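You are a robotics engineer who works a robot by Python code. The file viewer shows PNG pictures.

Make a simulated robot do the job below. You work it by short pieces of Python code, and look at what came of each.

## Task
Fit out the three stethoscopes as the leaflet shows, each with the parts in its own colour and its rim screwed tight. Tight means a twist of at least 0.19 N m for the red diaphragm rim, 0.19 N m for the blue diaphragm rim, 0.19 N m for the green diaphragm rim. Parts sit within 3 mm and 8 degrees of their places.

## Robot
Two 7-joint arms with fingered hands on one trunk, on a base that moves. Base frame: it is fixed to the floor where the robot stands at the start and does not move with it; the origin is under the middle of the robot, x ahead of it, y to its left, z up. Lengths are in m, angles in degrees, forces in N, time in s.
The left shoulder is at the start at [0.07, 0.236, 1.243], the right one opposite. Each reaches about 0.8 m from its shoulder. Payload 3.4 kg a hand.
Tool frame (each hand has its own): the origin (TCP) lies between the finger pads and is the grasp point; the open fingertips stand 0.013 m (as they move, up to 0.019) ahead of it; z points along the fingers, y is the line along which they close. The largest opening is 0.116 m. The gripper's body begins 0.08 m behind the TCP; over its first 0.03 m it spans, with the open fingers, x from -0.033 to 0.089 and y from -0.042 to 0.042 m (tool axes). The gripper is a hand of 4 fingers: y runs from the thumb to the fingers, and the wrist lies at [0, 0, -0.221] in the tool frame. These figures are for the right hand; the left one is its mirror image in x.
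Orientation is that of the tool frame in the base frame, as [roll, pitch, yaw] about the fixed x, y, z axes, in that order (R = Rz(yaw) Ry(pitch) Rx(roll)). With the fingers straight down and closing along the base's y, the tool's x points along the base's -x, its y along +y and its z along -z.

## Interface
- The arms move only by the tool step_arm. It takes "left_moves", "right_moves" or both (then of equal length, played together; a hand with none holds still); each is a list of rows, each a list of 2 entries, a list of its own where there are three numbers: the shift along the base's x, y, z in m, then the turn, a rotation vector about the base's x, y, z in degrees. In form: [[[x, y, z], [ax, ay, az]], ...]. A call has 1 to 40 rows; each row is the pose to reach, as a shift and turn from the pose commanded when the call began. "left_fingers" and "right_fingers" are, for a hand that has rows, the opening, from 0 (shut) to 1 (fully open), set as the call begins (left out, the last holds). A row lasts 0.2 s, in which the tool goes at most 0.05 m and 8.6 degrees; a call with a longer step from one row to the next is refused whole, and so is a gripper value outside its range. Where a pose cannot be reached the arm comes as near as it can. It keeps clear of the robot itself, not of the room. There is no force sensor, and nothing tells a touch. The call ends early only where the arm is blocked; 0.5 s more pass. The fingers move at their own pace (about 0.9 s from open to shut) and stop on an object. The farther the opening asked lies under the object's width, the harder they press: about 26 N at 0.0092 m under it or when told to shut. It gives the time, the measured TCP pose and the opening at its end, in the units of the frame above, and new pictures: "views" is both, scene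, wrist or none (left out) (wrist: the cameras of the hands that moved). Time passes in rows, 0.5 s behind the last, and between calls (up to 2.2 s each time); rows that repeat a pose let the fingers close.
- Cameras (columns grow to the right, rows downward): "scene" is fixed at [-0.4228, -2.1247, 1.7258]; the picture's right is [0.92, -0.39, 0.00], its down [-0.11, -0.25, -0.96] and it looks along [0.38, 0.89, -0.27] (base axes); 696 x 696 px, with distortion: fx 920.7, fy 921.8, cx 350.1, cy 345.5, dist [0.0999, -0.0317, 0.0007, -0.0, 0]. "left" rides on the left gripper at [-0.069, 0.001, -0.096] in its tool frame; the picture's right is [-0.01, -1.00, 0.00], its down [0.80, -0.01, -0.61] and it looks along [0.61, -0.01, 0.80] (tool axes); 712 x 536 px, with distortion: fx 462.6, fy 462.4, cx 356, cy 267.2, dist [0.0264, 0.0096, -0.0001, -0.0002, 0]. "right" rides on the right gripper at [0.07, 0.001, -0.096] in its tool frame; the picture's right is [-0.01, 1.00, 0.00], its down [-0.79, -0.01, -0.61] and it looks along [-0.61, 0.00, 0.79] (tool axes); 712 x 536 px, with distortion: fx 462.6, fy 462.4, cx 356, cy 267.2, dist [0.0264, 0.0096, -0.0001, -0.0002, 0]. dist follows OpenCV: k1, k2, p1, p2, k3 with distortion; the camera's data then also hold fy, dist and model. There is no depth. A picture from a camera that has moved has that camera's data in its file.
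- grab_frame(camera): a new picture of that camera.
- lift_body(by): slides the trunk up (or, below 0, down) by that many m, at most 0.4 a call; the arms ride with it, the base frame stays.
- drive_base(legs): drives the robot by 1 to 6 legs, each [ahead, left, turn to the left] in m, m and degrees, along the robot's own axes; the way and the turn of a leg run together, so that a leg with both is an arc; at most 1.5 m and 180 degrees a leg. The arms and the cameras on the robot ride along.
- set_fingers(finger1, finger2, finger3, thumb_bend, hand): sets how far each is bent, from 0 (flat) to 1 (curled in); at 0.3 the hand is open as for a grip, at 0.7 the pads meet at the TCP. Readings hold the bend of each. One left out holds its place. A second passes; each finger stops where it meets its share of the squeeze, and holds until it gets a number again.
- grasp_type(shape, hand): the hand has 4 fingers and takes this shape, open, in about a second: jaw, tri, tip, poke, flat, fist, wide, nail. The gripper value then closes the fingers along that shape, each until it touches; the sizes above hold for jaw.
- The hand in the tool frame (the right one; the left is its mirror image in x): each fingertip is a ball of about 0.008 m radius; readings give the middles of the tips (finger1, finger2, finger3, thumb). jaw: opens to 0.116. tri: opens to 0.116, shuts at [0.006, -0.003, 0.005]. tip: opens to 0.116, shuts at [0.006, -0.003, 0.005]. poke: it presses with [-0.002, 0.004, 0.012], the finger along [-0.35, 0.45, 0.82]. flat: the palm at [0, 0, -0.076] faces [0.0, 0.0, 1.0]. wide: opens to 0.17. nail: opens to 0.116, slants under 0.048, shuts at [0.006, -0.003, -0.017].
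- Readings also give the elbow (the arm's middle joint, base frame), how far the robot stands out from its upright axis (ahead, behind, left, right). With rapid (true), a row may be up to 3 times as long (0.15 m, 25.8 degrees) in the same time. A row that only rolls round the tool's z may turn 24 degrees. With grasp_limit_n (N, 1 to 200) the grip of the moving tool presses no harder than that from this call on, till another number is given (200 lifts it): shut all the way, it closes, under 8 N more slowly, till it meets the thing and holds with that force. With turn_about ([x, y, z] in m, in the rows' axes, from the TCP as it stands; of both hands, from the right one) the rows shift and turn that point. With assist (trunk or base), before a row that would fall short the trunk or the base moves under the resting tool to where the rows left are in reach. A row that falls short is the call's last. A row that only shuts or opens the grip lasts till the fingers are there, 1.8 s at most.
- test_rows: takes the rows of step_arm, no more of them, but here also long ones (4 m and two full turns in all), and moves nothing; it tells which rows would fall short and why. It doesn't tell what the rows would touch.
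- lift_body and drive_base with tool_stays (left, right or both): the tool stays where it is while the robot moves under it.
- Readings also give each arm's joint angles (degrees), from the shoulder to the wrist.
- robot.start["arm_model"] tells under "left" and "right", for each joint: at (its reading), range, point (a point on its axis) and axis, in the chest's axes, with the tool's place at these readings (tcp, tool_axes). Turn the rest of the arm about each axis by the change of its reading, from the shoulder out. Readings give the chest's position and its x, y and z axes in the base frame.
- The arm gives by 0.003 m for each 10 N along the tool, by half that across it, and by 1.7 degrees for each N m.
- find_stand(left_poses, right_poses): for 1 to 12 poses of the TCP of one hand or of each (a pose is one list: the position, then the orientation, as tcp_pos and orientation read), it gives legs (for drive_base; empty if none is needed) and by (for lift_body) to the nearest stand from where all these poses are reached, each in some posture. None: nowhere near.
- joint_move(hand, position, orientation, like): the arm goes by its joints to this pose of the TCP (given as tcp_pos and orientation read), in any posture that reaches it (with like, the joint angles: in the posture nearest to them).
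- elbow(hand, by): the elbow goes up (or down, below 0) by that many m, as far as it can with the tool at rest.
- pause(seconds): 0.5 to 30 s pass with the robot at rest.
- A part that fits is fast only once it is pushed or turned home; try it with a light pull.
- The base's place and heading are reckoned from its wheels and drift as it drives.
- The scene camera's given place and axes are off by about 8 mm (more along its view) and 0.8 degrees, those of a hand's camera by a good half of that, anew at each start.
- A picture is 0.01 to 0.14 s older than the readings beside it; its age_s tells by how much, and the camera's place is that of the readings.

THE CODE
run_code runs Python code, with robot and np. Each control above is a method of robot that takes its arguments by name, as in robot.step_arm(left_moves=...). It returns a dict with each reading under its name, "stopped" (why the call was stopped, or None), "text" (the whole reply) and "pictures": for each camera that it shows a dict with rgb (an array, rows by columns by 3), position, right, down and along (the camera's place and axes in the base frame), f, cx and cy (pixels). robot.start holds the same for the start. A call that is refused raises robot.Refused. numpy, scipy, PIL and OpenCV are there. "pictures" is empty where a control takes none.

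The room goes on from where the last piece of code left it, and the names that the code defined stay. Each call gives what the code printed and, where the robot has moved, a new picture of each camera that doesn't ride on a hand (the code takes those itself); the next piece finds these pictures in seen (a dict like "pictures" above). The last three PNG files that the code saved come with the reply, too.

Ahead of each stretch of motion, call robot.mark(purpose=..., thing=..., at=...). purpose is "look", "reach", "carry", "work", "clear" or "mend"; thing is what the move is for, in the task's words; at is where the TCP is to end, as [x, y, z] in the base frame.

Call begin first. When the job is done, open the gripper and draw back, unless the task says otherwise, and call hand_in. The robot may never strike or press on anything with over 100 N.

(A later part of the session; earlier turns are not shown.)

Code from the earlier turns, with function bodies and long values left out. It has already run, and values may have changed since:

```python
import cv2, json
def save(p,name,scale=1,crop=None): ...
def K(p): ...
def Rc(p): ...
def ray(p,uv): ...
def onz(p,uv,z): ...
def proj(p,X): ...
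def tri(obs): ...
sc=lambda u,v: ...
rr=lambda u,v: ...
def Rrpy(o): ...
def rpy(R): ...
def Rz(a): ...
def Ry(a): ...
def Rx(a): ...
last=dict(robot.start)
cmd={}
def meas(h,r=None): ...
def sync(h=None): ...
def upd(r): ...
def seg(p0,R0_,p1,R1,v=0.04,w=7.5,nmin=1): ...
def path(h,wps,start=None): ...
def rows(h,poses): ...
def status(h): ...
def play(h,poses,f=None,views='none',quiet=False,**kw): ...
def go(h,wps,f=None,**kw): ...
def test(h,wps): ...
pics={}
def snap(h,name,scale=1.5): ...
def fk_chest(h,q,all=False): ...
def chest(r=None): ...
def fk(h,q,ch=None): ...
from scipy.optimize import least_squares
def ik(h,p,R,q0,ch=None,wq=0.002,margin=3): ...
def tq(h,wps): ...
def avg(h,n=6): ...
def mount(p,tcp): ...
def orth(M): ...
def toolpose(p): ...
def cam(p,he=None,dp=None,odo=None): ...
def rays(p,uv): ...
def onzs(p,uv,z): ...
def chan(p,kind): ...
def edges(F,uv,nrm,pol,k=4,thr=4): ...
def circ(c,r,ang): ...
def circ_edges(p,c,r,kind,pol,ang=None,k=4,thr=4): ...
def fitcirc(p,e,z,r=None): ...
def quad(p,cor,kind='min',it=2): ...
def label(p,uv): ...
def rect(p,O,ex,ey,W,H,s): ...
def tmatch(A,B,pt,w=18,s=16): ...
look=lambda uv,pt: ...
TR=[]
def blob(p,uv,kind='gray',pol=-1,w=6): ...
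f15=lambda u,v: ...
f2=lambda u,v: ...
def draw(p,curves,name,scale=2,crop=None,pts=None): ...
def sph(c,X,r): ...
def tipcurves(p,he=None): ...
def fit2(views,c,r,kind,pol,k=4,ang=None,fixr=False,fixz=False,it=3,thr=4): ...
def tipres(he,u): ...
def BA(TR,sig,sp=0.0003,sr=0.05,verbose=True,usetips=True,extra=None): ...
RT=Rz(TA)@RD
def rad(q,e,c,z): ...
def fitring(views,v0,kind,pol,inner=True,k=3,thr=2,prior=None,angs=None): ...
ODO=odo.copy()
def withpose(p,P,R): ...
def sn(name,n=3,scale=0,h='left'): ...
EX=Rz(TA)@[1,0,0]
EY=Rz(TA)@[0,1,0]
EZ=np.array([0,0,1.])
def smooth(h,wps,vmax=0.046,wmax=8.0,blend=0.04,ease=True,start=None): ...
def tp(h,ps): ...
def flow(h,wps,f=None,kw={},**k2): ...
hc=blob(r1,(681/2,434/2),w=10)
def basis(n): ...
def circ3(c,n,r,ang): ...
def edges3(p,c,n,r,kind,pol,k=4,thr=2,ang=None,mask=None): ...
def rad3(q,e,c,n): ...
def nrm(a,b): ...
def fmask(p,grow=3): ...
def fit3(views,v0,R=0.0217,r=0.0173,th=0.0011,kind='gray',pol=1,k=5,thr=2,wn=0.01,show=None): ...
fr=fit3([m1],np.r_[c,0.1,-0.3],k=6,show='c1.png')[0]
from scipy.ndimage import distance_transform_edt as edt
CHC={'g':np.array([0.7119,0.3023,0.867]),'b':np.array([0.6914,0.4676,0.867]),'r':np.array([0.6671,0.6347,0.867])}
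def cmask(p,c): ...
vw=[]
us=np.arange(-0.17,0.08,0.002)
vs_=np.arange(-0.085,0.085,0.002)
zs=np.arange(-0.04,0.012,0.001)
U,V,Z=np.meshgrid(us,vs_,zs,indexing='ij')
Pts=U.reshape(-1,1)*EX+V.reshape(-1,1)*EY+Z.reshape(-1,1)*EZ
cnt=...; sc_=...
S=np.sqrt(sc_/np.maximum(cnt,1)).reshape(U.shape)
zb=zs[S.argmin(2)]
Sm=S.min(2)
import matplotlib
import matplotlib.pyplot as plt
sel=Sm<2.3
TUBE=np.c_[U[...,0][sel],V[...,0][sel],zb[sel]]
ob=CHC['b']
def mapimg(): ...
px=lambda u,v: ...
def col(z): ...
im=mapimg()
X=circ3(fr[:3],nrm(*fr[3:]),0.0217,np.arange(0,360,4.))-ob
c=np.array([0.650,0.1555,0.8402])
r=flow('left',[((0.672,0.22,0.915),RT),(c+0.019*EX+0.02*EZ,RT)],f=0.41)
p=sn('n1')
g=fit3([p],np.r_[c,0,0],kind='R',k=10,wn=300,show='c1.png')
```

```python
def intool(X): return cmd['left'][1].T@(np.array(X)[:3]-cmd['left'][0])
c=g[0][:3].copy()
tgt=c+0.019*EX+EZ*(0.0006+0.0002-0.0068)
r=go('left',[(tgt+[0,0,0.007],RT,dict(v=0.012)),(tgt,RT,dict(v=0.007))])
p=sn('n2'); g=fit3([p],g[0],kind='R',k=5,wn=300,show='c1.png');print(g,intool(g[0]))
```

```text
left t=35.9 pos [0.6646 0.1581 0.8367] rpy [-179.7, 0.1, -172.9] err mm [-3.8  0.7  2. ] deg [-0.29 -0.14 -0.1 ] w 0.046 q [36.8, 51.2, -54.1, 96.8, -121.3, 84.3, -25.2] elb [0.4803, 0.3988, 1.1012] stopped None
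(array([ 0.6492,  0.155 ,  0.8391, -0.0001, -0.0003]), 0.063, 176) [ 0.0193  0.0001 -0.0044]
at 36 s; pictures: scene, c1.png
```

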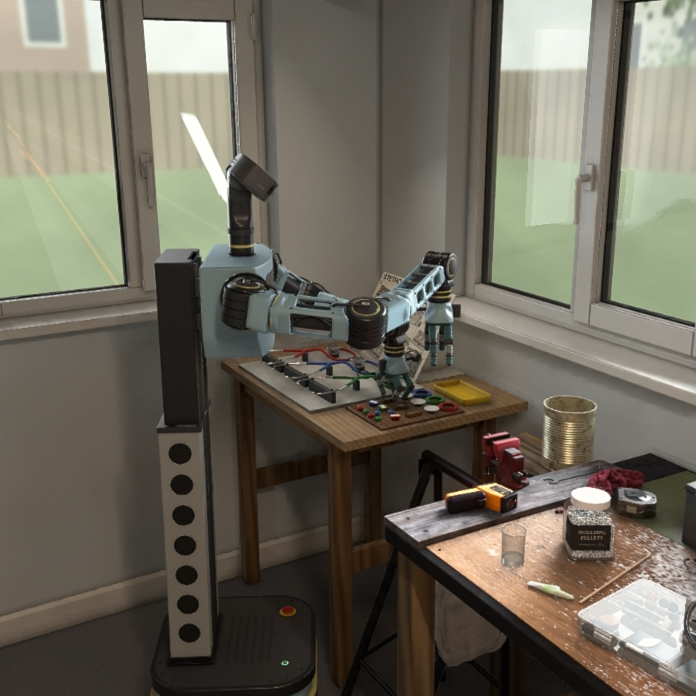

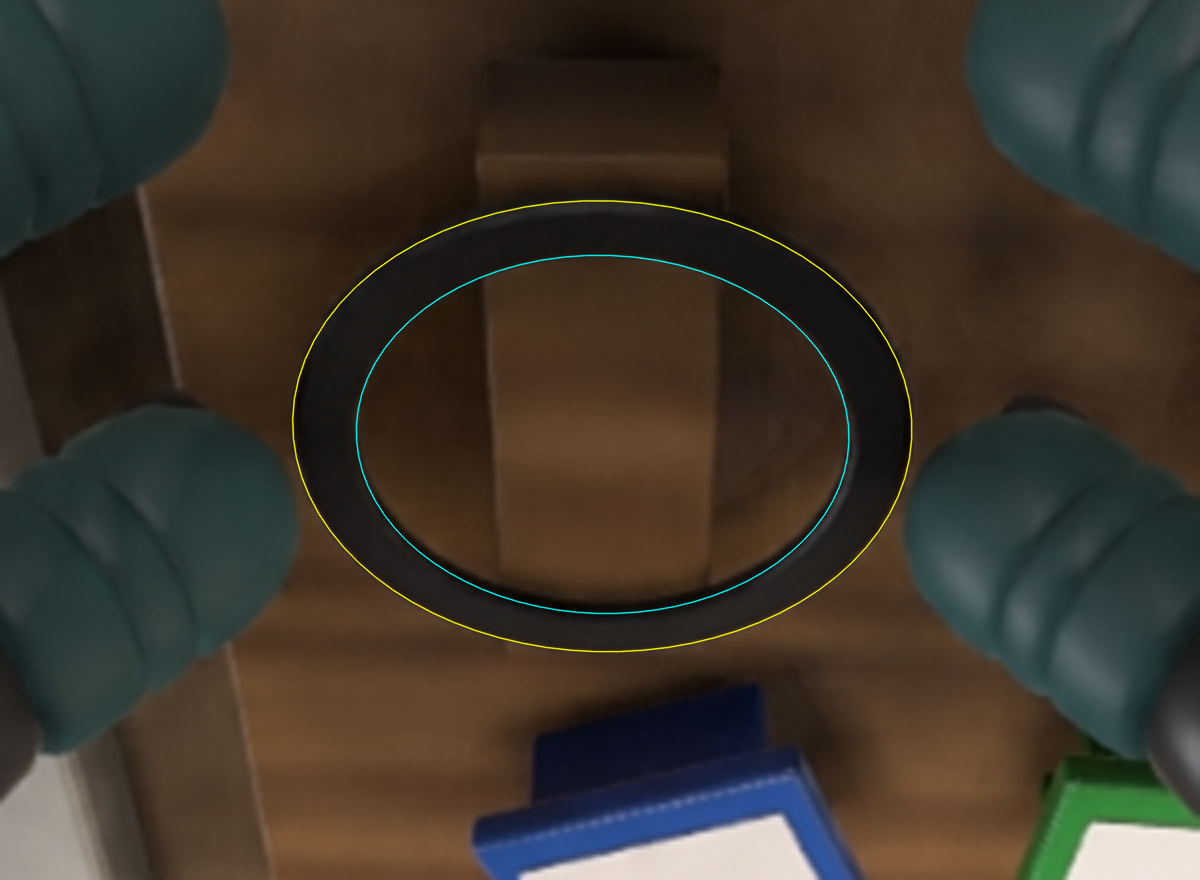

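```python
r=go('left',[(cmd['left'][0]+[0,0,-0.0016],RT)],quiet=True)
p=sn('n3'); g=fit3([p],g[0],kind='R',k=5,wn=300);print(g,intool(g[0]))
if abs(intool(g[0])[2]+0.006)<0.0009:
    r=play('left',[cmd['left']],f=0.22,grasp_limit_n=4)
    print(r['left_fingertips'],r['left_bend'])
    p=sn('n4'); g=fit3([p],g[0],kind='R',k=5,wn=1,show='c1.png');print(g,intool(g[0]))
```

```text
(array([ 0.6493,  0.1549,  0.8391, -0.0001, -0.0005]), 0.064, 171) [ 0.0192 -0.     -0.0059]
left t=37.9 pos [0.6654 0.1577 0.8349] rpy [-179.7, 0.1, -172.9] err mm [-3.   0.3  1.8] deg [-0.29 -0.14 -0.1 ] w 0.0258 q [36.6, 51.1, -54.2, 96.6, -121.5, 84.1, -25.2] elb [0.4814, 0.3955, 1.1043] stopped None
[[-0.0186, 0.0195, -0.0182], [0.0188, 0.0183, -0.0182], [0.0186, -0.0186, -0.018], [-0.0187, -0.0208, -0.0174]] [0.68, 0.67, 0.67, 0.48]
(array([ 0.6499,  0.155 ,  0.8399, -0.008 , -0.0051]), 0.071, 125) [ 0.0186  0.     -0.0068]
at 38 s; pictures: scene, c1.png
```

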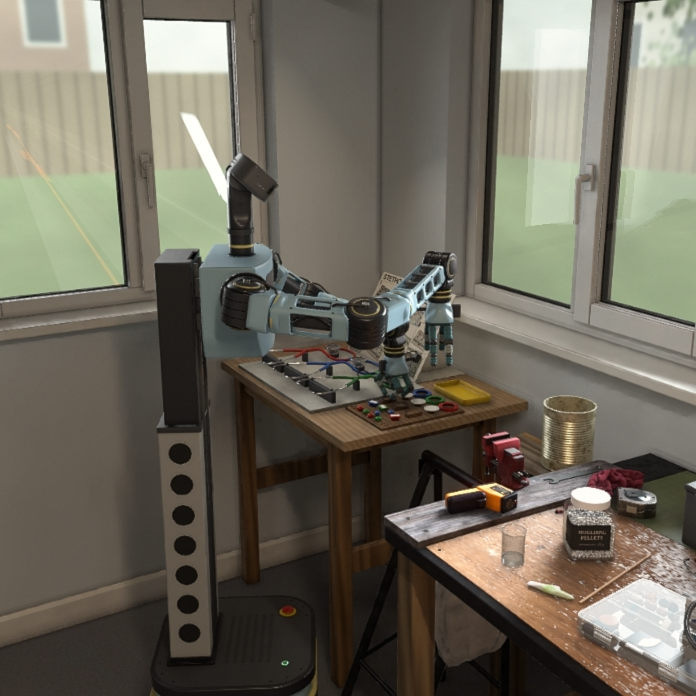

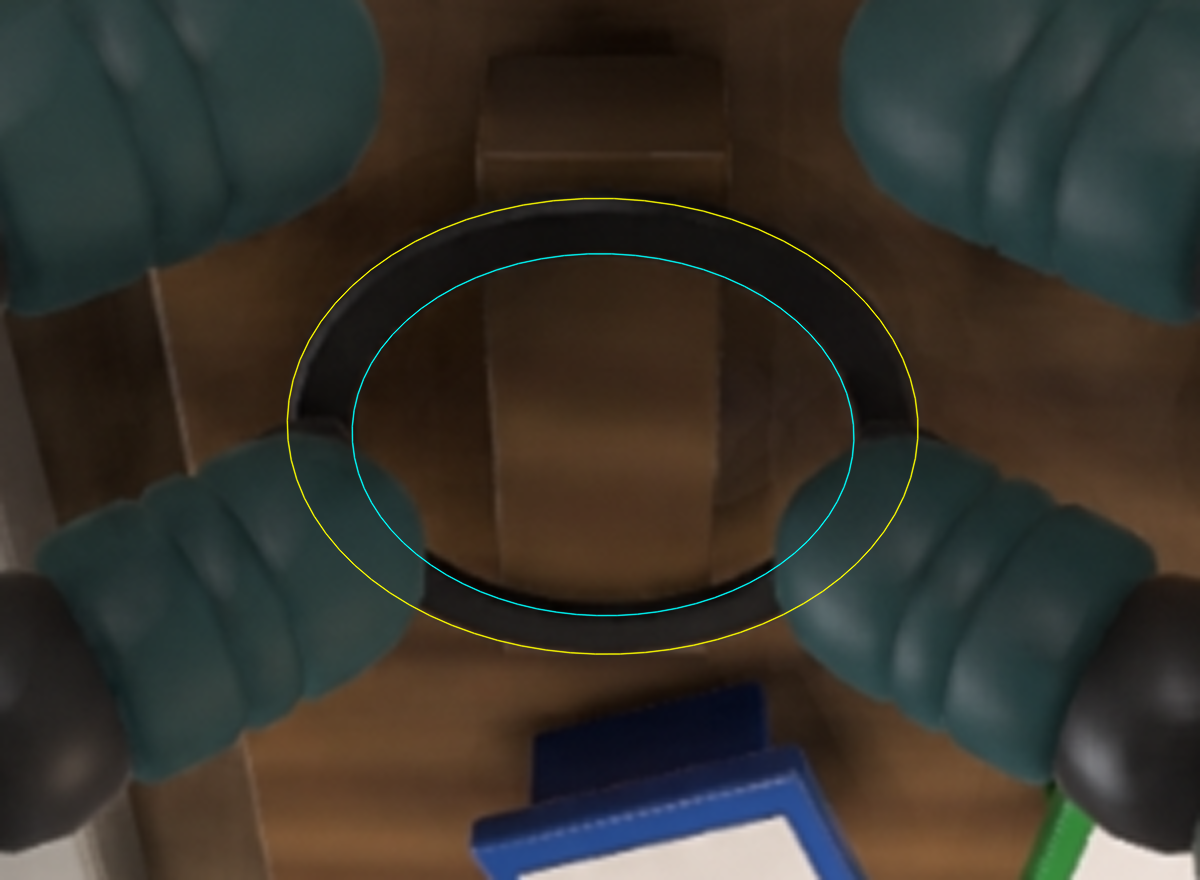

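```python
P=cmd['left'][0].copy()
r=play('left',[(P,RT),(P+[0,0,-0.0025],RT)],f=0.40)
print(r['left_fingertips'],r['left_bend'])
p=sn('n5'); g=fit3([p],g[0],kind='R',k=5,wn=300);print(g,intool(g[0]))
r=play('left',[cmd['left']],f=0.22,grasp_limit_n=4)
print(r['left_fingertips'],r['left_bend'])
p=sn('n6'); g=fit3([p],g[0],kind='R',k=5,wn=1);print(g,intool(g[0]))
save(np.clip(p['rgb']*2.0,0,255).astype(np.uint8),'c1.png',6,(220,240,470,410))
```

```text
left t=39.0 pos [0.6663 0.1575 0.8326] rpy [-179.7, 0.1, -172.8] err mm [-2.1  0.1  2. ] deg [-0.29 -0.14 -0.  ] w 0.0466 q [36.5, 50.9, -54.3, 96.3, -121.7, 83.8, -25.3] elb [0.4823, 0.3979, 1.0989] stopped None
[[-0.0194, 0.0273, -0.0137], [0.0184, 0.0281, -0.0141], [0.0189, -0.0279, -0.0134], [-0.0187, -0.0277, -0.0135]] [0.59, 0.59, 0.58, 0.48]
(array([ 0.6493,  0.1555,  0.8399, -0.0081,  0.0349]), 0.083, 154) [ 0.0192  0.0005 -0.0093]
left t=44.1 pos [0.6662 0.1572 0.8326] rpy [-179.7, 0.1, -172.8] err mm [-2.2 -0.2  2. ] deg [-0.29 -0.14 -0.  ] w 0.0363 q [36.6, 50.8, -54.3, 96.2, -121.7, 83.8, -25.3] elb [0.4823, 0.3979, 1.0989] stopped None
[[-0.0184, 0.0224, -0.018], [0.019, 0.0247, -0.0162], [0.0191, -0.0253, -0.0166], [-0.0195, -0.0249, -0.0154]] [0.63, 0.62, 0.62, 0.48]
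(array([ 0.6491,  0.1567,  0.8403, -0.0163,  0.0875]), 0.064, 140) [ 0.0193  0.0017 -0.0096]
at 44 s; pictures: scene, c1.png
```

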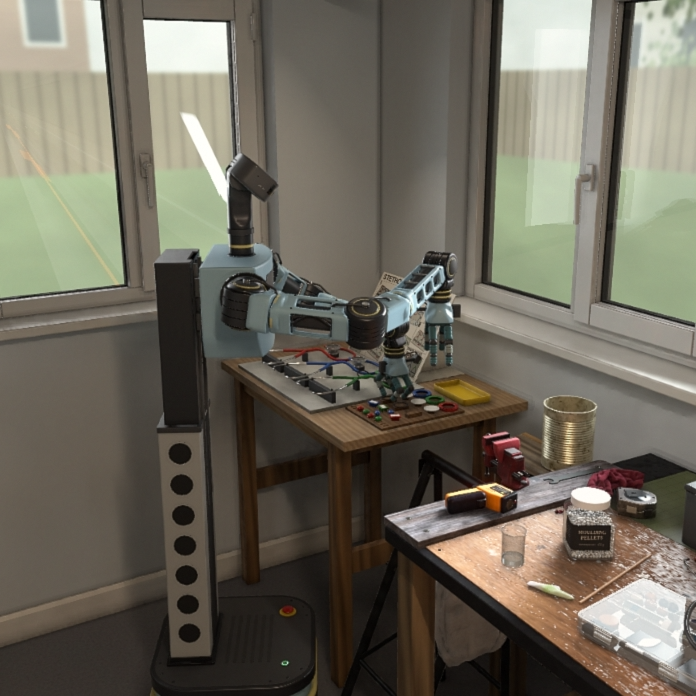

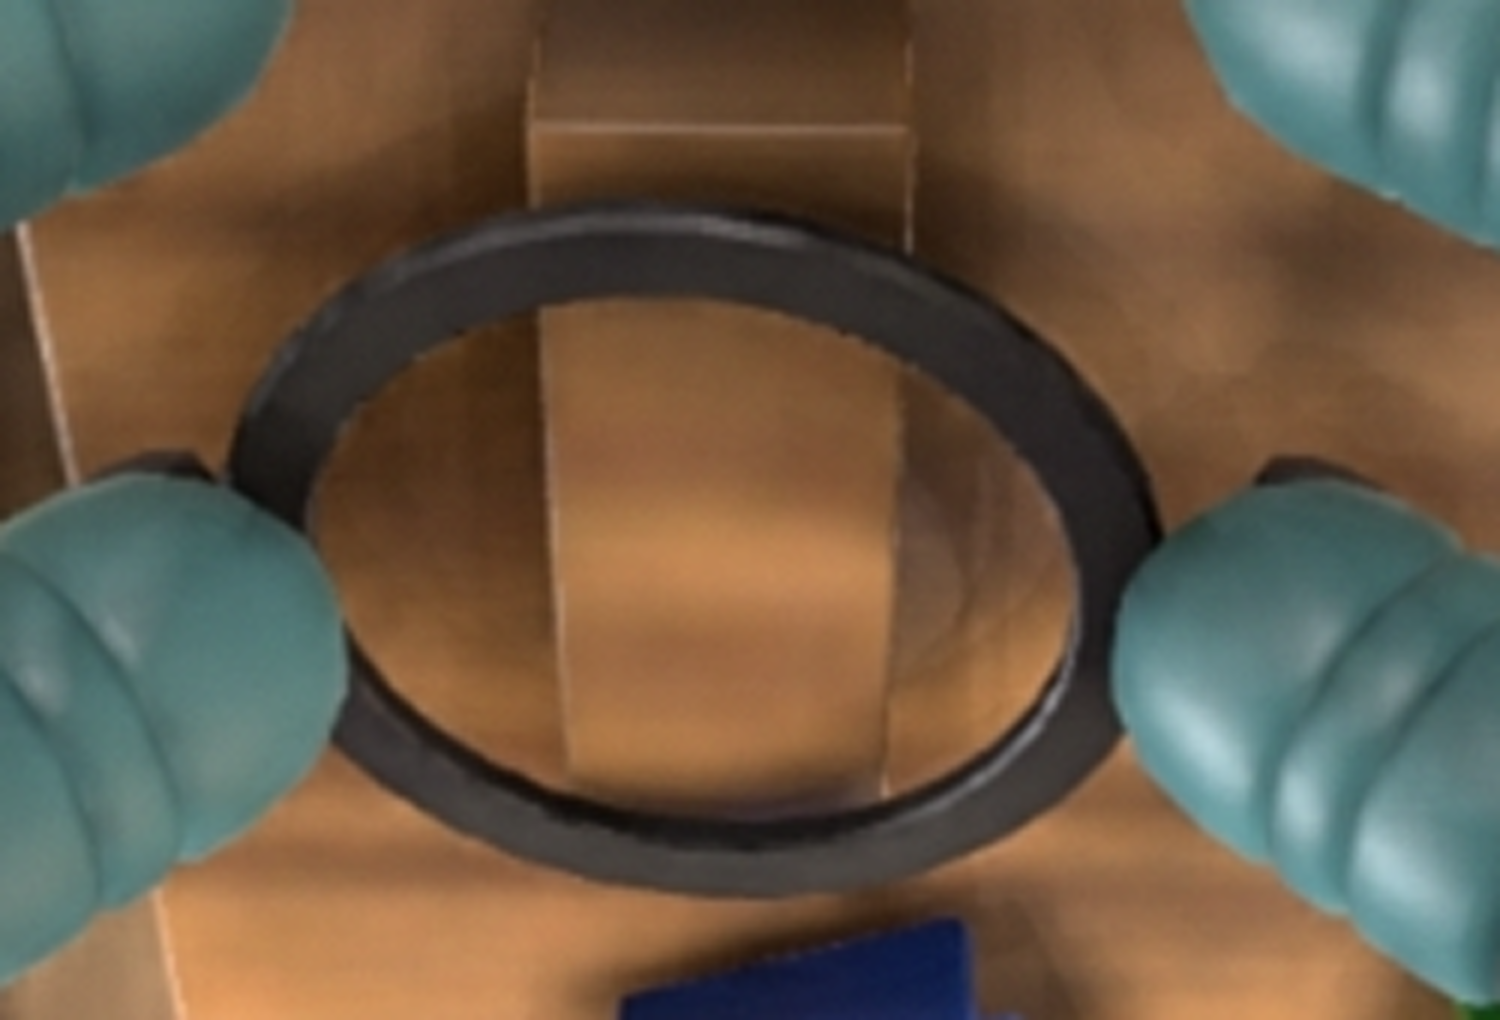

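```python
def held(name,gt,kind='R',wn=1,**k):
    p=sn(name); P,R=cmd['left']; n=R@gt[1]; n=n/n[2]
    g=fit3([p],np.r_[P+R@gt[0],n[0],n[1]],kind=kind,wn=wn,**k); n=R.T@nrm(*g[0][3:]); o=(intool(g[0]),n)
    print(name,'t',last['time_s'],'in tool mm',np.round(o[0]*1e3,2),'n',np.round(n,3),g[1:], 'world',g[0][:3]); return o
gt=(intool(g[0]),RT.T@nrm(*g[0][3:]))
robot.mark(purpose='carry',thing='gasket for the red stethoscope',at=[0.685,0.635,0.87])
r=go('left',[(cmd['left'][0]+[0,0,0.006],RT,dict(v=0.003))]); print(r['left_fingertips'])
gt=held('n7',gt)
r=go('left',[(cmd['left'][0]+[0,0,0.008],RT,dict(v=0.002))]); print(r['left_fingertips'])
gt=held('n8',gt)
save(np.clip(pics['n8']['rgb']*2.0,0,255).astype(np.uint8),'c1.png',6,(220,240,470,410))
```

```text
left t=45.6 pos [0.6657 0.1569 0.8367] rpy [-179.7, 0.1, -172.9] err mm [-2.7 -0.5  0.1] deg [-0.29 -0.14 -0.1 ] w 0.0284 q [36.8, 51.2, -54.1, 97.0, -121.3, 84.4, -25.1] elb [0.4806, 0.3982, 1.1029] stopped None
[[-0.0189, 0.0202, -0.0174], [0.0192, 0.0193, -0.0191], [0.0191, -0.0209, -0.0198], [-0.0191, -0.0227, -0.0183]]
n7 t 45.6 in tool mm [25.42  2.28 -3.21] n [-0.215  0.246 -0.945] (0.168, 51) world [0.6429 0.1564 0.8398]
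left t=46.9 pos [0.6654 0.1567 0.8456] rpy [-179.7, 0.1, -172.9] err mm [-3.  -0.7  1. ] deg [-0.29 -0.14 -0.1 ] w 0.0249 q [37.4, 51.6, -53.7, 97.9, -120.7, 85.6, -24.8] elb [0.4806, 0.4021, 1.1059] stopped None
[[-0.0191, 0.0205, -0.0173], [0.0187, 0.0212, -0.0172], [0.0192, -0.0217, -0.0169], [-0.0186, -0.0209, -0.0167]]
n8 t 46.9 in tool mm [23.61  1.84 -5.3 ] n [-0.133  0.345 -0.929] (0.192, 31) world [0.6448 0.1562 0.8499]
at 47 s; pictures: scene, c1.png
```

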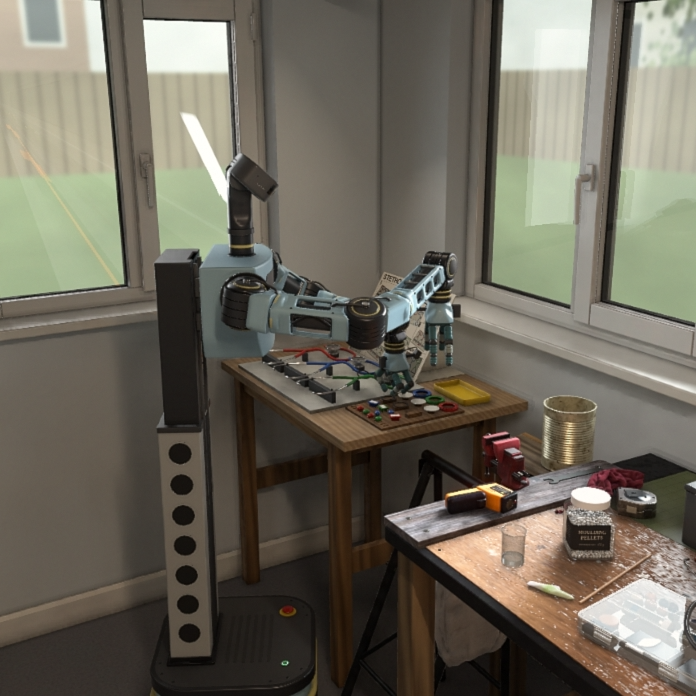

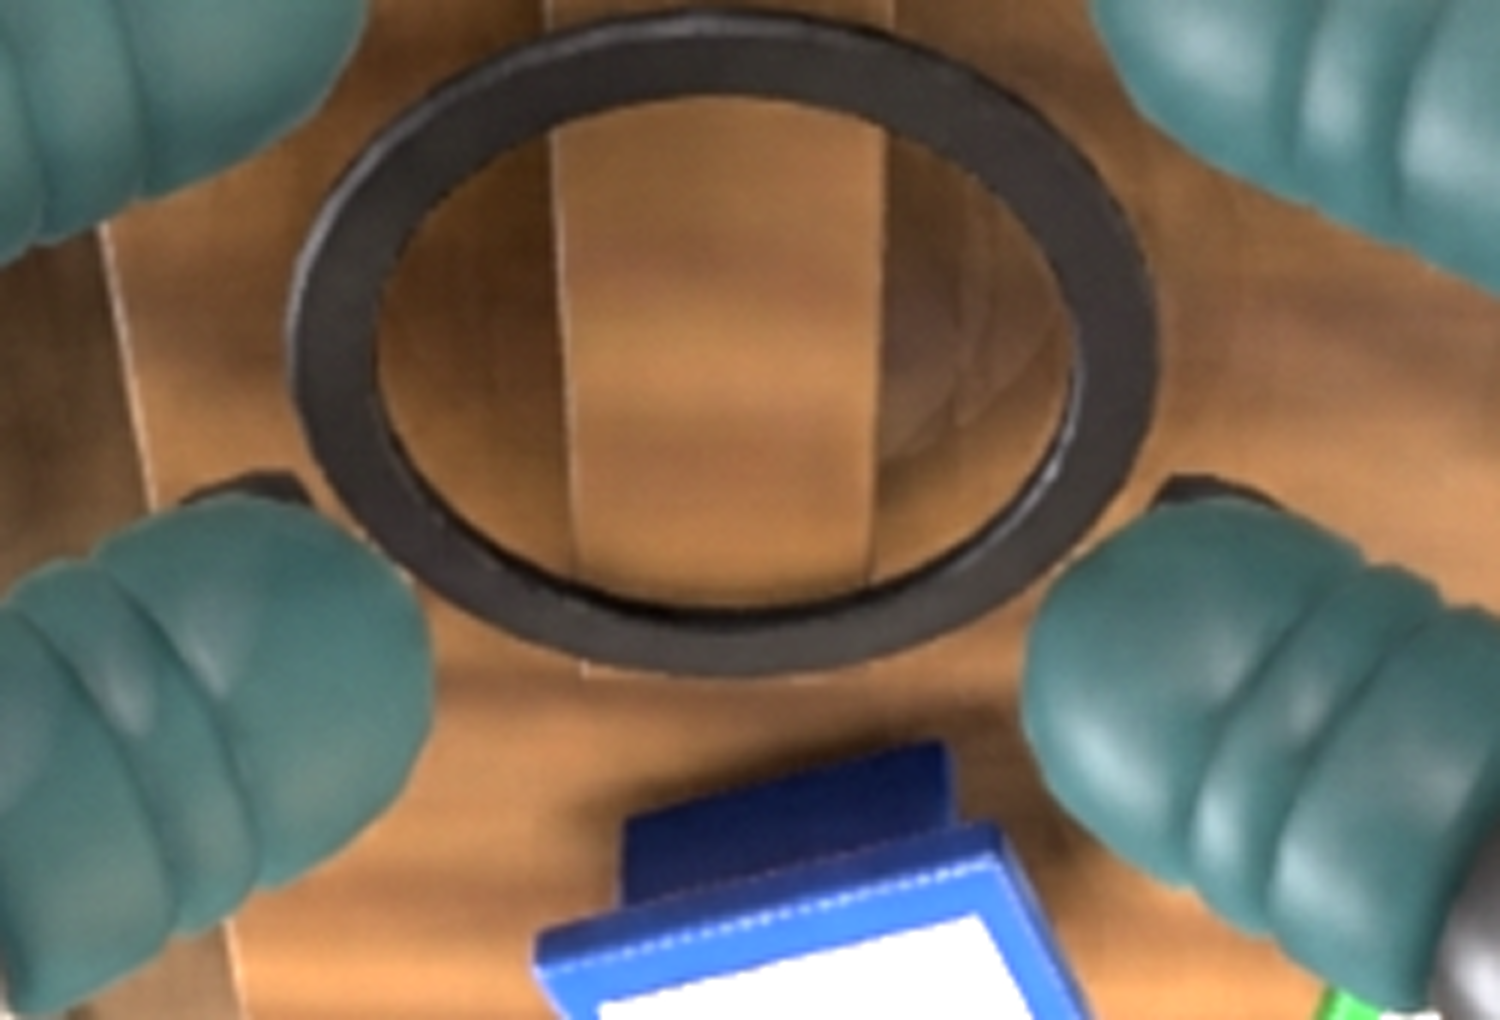

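```python
ims=[cv2.resize(np.clip(pics[k]['rgb'][240:410,220:470]*2.0,0,255).astype(np.uint8),None,fx=3.2,fy=3.2,interpolation=cv2.INTER_CUBIC) for k in ('n4','n5','n6','n7')]
save(np.vstack([np.hstack(ims[:2]),np.hstack(ims[2:])]),'c1.png')
g=fit3([pics['n8']],np.r_[0.6493,0.155,0.839,0,0],kind='R',k=7,wn=300);print(g)
```

```text
(array([ 0.6488,  0.1555,  0.8394, -0.    , -0.0002]), 0.063, 171)
at 47 s; pictures: c1.png
```

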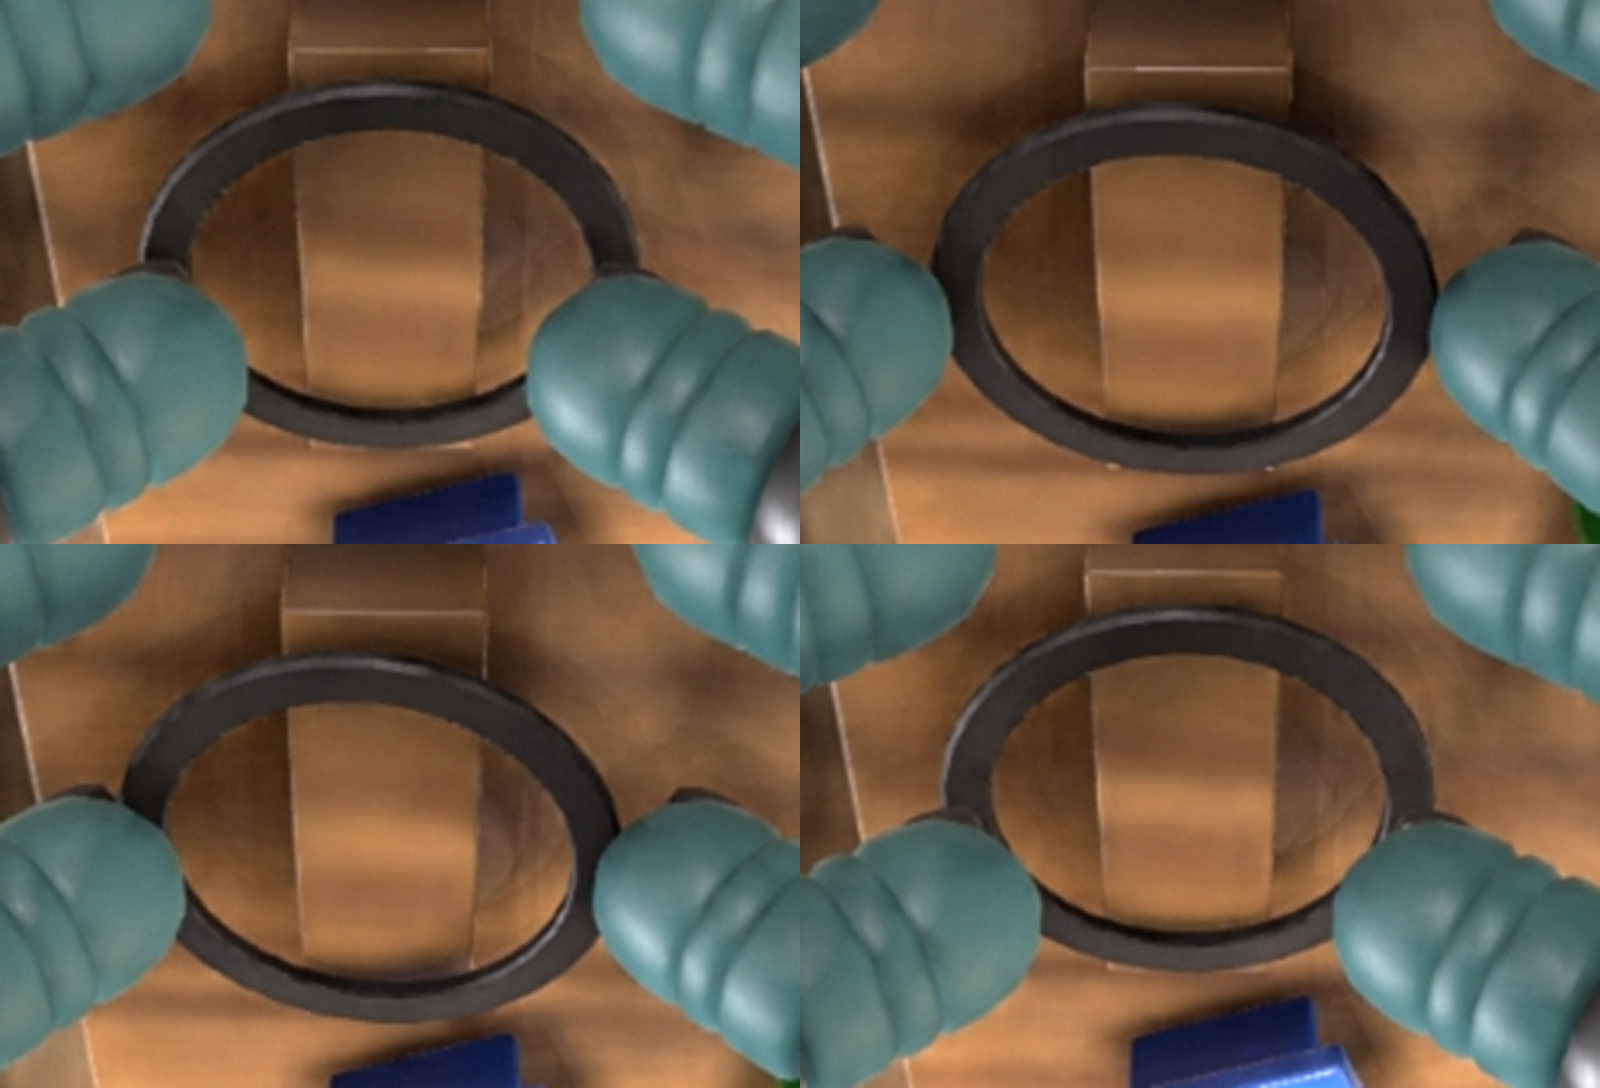

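```python
c=g[0][:3].copy()
robot.mark(purpose='mend',thing='gasket for the red stethoscope',at=list(c+0.003*EZ))
r=go('left',[(c+0.009*EX+0.027*EZ,RT,dict(v=0.012))],quiet=True)
r=upd(robot.grasp_type(shape='jaw',hand='left'))
r=go('left',[(c+0.022*EZ,RT,dict(nmin=3))],f=0.35,grasp_limit_n=200,quiet=True)
r=go('left',[(c+0.009*EZ,RT,dict(v=0.013)),(c+0.0025*EZ,RT)]);print(r['left_fingertips'])
p=sn('n9'); g=fit3([p],g[0],kind='R',k=6,wn=300,show='c1.png');print(g,intool(g[0]))
q=cam(p); 
```

```text
left t=51.3 pos [0.6458 0.1554 0.8429] rpy [-179.7, 0.0, -172.9] err mm [-3.  -0.1  1. ] deg [-0.3  -0.04 -0.1 ] w 0.0399 q [35.5, 53.2, -54.2, 102.3, -121.2, 85.2, -21.7] elb [0.4786, 0.4091, 1.1037] stopped None
[[-0.0189, 0.0285, 0.0048], [0.0195, 0.0283, 0.0043], [0.0197, -0.0286, 0.0053], [-0.0191, -0.0289, 0.0041]]
(array([ 0.6488,  0.1552,  0.8389, -0.    , -0.0003]), 0.054, 161) [ 0.0001 -0.0003  0.0029]
at 51 s; pictures: scene, c1.png
```

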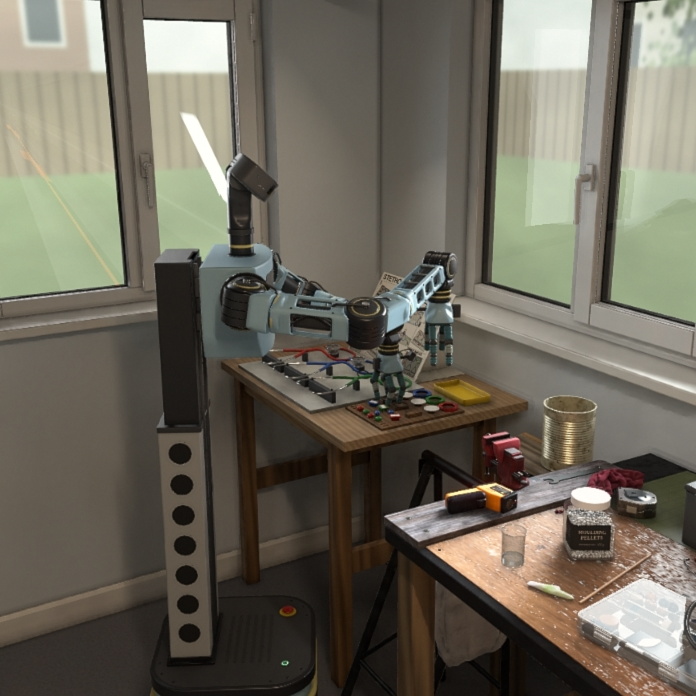

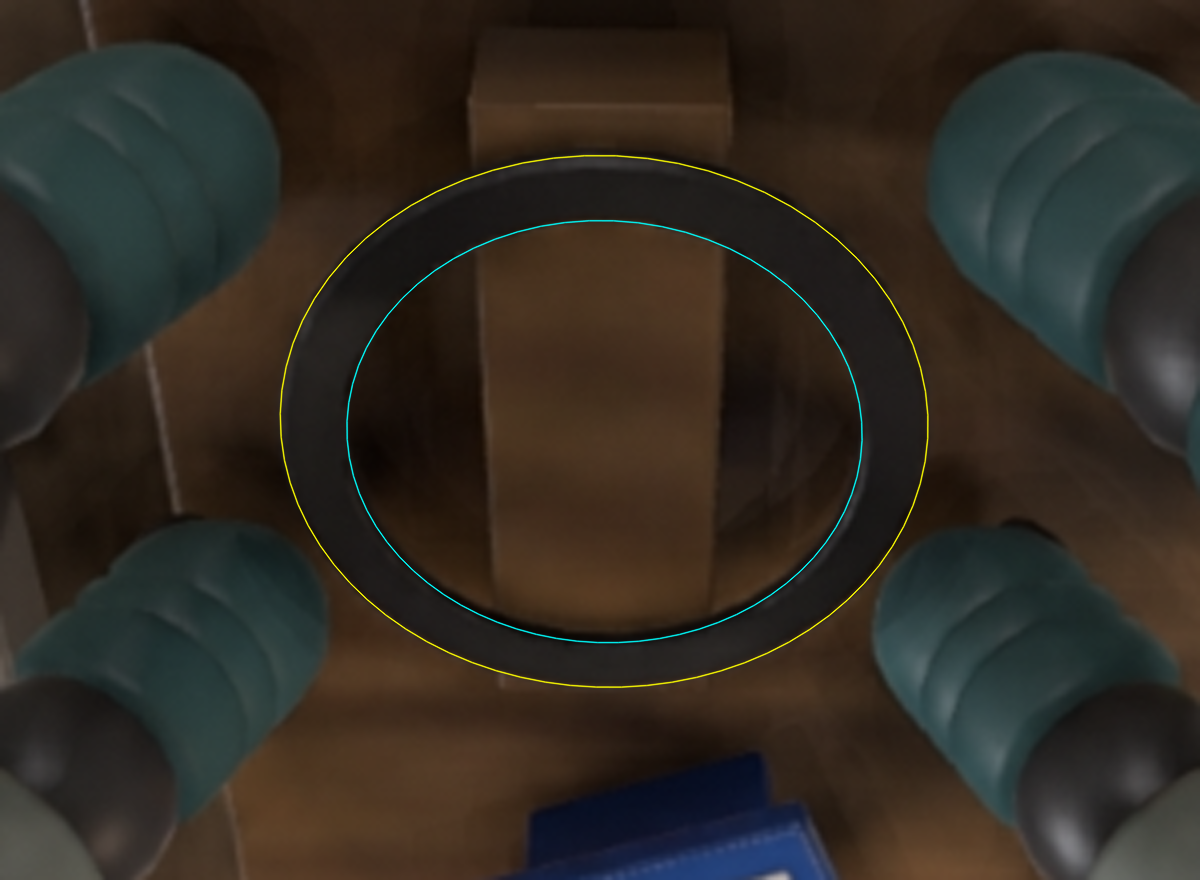

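```python
gt=(intool(g[0]),np.array([0,0,-1.]))
r=play('left',[cmd['left']],f=0.22,grasp_limit_n=8);print(r['left_fingertips'])
gt=held('n10',gt)
robot.mark(purpose='carry',thing='gasket for the red stethoscope',at=[0.667,0.635,0.883])
r=go('left',[(cmd['left'][0]+[0,0,0.012],RT,dict(v=0.004))]); print(r['left_fingertips'])
gt=held('n11',gt,show='c1.png')
```

```text
left t=53.0 pos [0.646  0.1556 0.8428] rpy [-179.7, 0.1, -172.9] err mm [-2.8  0.1  0.9] deg [-0.29 -0.14 -0.1 ] w 0.0255 q [35.5, 53.2, -54.2, 102.3, -121.3, 85.1, -21.7] elb [0.4786, 0.4091, 1.1037] stopped None
[[-0.0186, 0.0227, 0.0051], [0.0189, 0.0235, 0.0048], [0.019, -0.0218, 0.0059], [-0.019, -0.0226, 0.0052]]
n10 t 53.0 in tool mm [0.16 0.81 2.43] n [-0.016 -0.099 -0.995] (0.073, 129) world [0.6486 0.1563 0.8394]
left t=54.3 pos [0.6462 0.1551 0.8553] rpy [-179.7, 0.1, -172.9] err mm [-2.6 -0.4  1.4] deg [-0.29 -0.14 -0.1 ] w 0.027 q [36.2, 53.8, -53.6, 103.7, -120.4, 86.4, -21.2] elb [0.4774, 0.4109, 1.1073] stopped None
[[-0.0195, 0.0206, 0.0045], [0.0186, 0.0212, 0.0054], [0.0191, -0.0204, 0.005], [-0.0191, -0.0206, 0.0038]]
n11 t 54.3 in tool mm [-0.47  1.39 -0.11] n [ 0.013 -0.16  -0.987] (0.059, 127) world [0.6491 0.157  0.854 ]
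at 54 s; pictures: scene, c1.png
```

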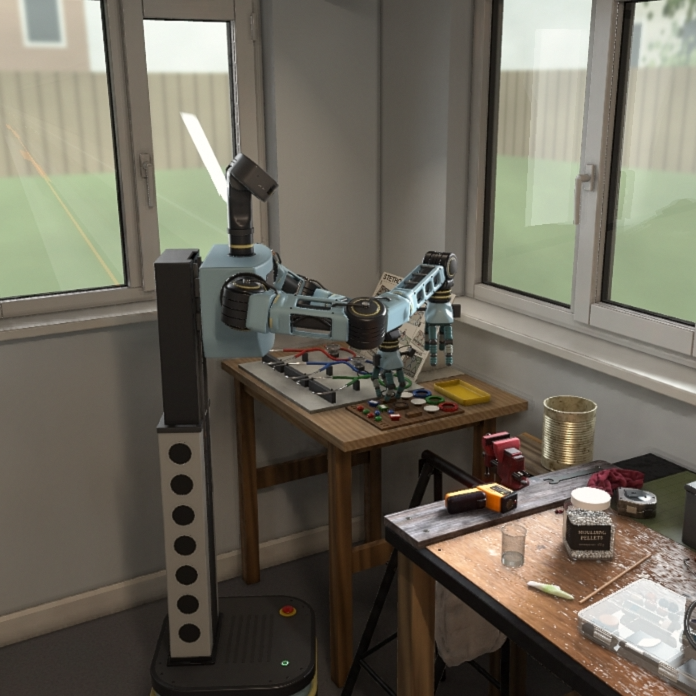

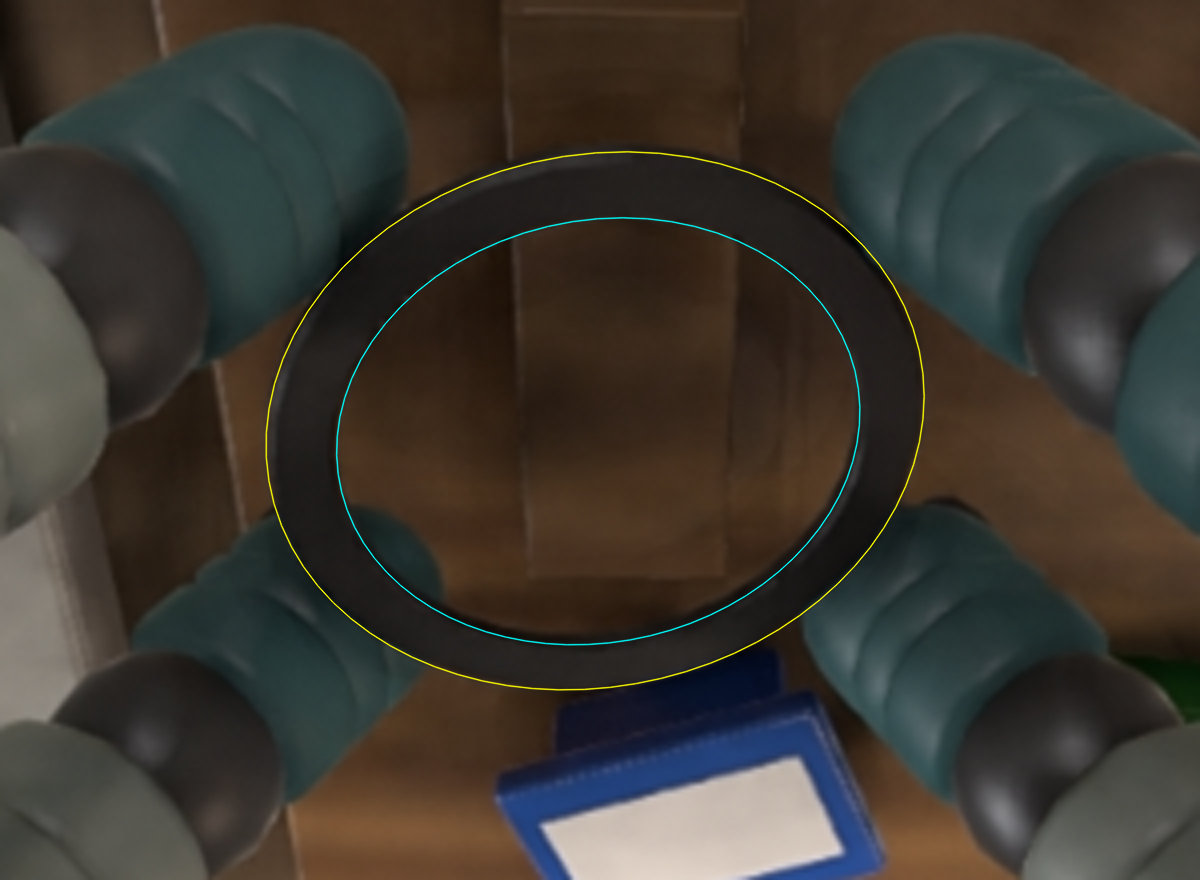

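```python
p=pics['n9'];q=cam(p);uv=proj(q,g[0][:3])[0].astype(int);o=np.array([uv[0]-150,uv[1]-110])
f4=lambda u,v:o+(np.array([u,v])+.5)/4-.5
zt=g[0][2]-0.0006
for a,b in [((472,104),(479,29)),((731,107),(725,33))]:
    T=onz(q,f4(*a),zt); s=least_squares(lambda z:proj(q,[T[0],T[1],z[0]])[0]-f4(*b),[0.83],x_scale=1e-3);print(T,s.x,zt-s.x,s.fun)
```

```text
[0.6721 0.166  0.8383] [0.8272] [0.0111] [1.5538 0.2776]
[0.6739 0.1506 0.8383] [0.8272] [0.0111] [ 0.0301 -0.0024]
at 54 s; pictures: none, as the robot has not moved
```

```python
robot.mark(purpose='mend',thing='gasket for the red stethoscope',at=[0.649,0.1555,0.8405])
P=cmd['left'][0].copy();P[2]=0.8405
r=go('left',[(P,RT,dict(v=0.007))],quiet=True)
r=play('left',[cmd['left']],f=0.30)
p=sn('n12'); g=fit3([p],g[0],kind='R',k=8,wn=1);print(g,intool(g[0]))
gt=(intool(g[0]),RT.T@nrm(*g[0][3:]))
draw(p,tipcurves(p),'c1.png',3,(150,100,550,400))
```

```text
left t=56.0 pos [0.6452 0.156  0.8433] rpy [-179.7, 0.1, -172.9] err mm [-3.6  0.5  2.8] deg [-0.29 -0.14 -0.1 ] w 0.0359 q [35.5, 53.1, -54.3, 102.1, -121.4, 84.9, -21.8] elb [0.4769, 0.4099, 1.1052] stopped None
(array([ 0.6489,  0.1567,  0.8394,  0.0019, -0.0023]), 0.064, 145) [-0.0003  0.0012  0.0011]
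at 56 s; pictures: scene, c1.png
```

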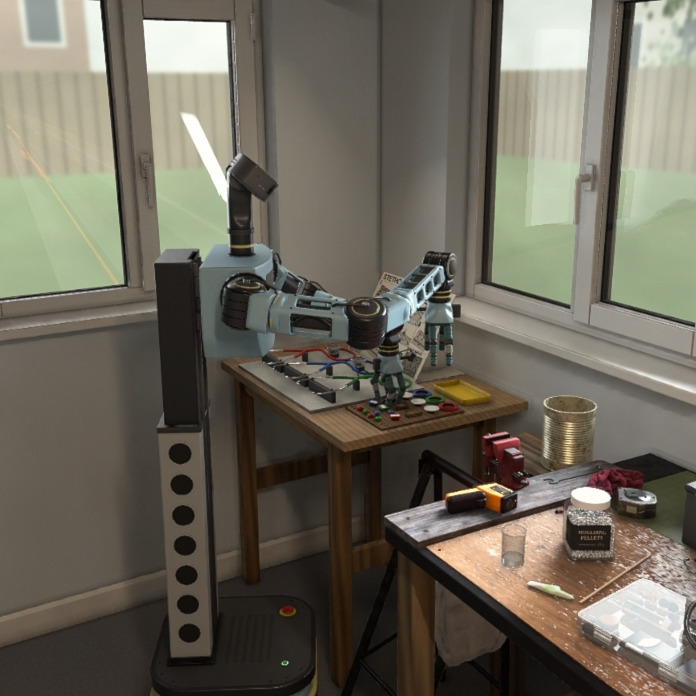

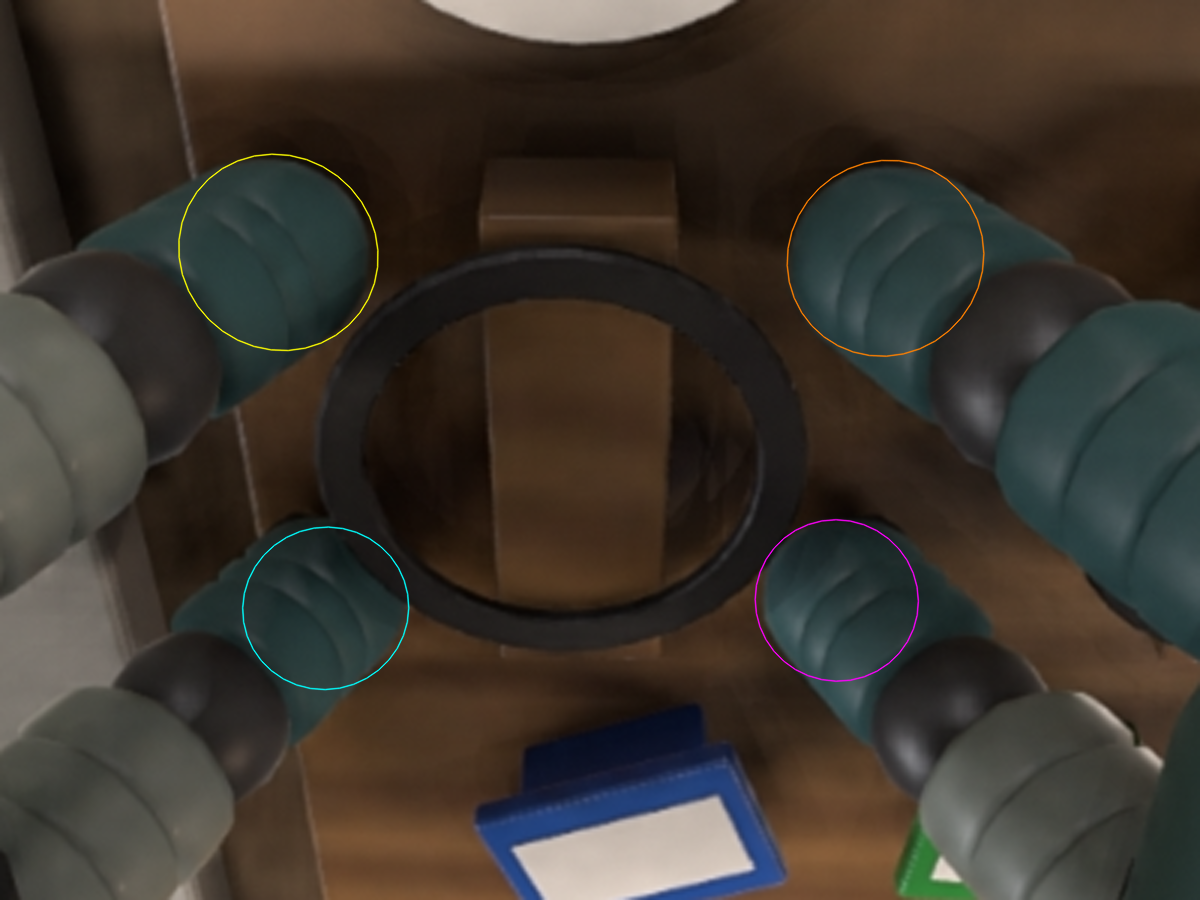

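```python
P=cmd['left'][0].copy();P[:2]=g[0][:2]
r=play('left',[(P,RT)],quiet=True)
r=play('left',[cmd['left']],f=0.228);print(r['left_fingertips'])
gt=held('n13',(np.array([0,0,0.001]),gt[1]))
robot.mark(purpose='carry',thing='gasket for the red stethoscope',at=[0.667,0.635,0.883])
r=go('left',[(cmd['left'][0]+[0,0,0.012],RT,dict(v=0.004))]); print(r['left_fingertips'])
gt=held('n14',gt,show='c1.png')
```

```text
left t=57.6 pos [0.6475 0.1571 0.8422] rpy [-179.7, 0.1, -172.8] err mm [-1.4  0.4  1.7] deg [-0.29 -0.14 -0.  ] w 0.0236 q [35.4, 53.2, -54.3, 102.1, -121.3, 84.8, -21.8] elb [0.4758, 0.4107, 1.1059] stopped None
[[-0.019, 0.0135, 0.0024], [0.0194, 0.0149, 0.0017], [0.019, -0.0147, 0.0024], [-0.0193, -0.0158, 0.0026]]
n13 t 57.6 in tool mm [-2.08  0.07 -4.02] n [ 0.02  -0.001 -1.   ] (0.177, 30) world [0.651  0.1571 0.8445]
left t=58.7 pos [0.6465 0.1572 0.8529] rpy [-179.7, 0.1, -172.8] err mm [-2.4  0.5  0.4] deg [-0.29 -0.14 -0.  ] w 0.0259 q [36.1, 54.1, -53.7, 103.5, -120.3, 86.1, -21.5] elb [0.4743, 0.41, 1.1081] stopped None
[[-0.019, 0.0206, 0.0047], [0.0194, 0.0206, 0.0054], [0.0193, -0.0219, 0.004], [-0.0185, -0.0209, 0.0049]]
n14 t 58.7 in tool mm [-3.21  0.03 -4.89] n [ 0.026  0.158 -0.987] (0.261, 21) world [0.6521 0.1572 0.8574]
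at 59 s; pictures: scene, c1.png
```

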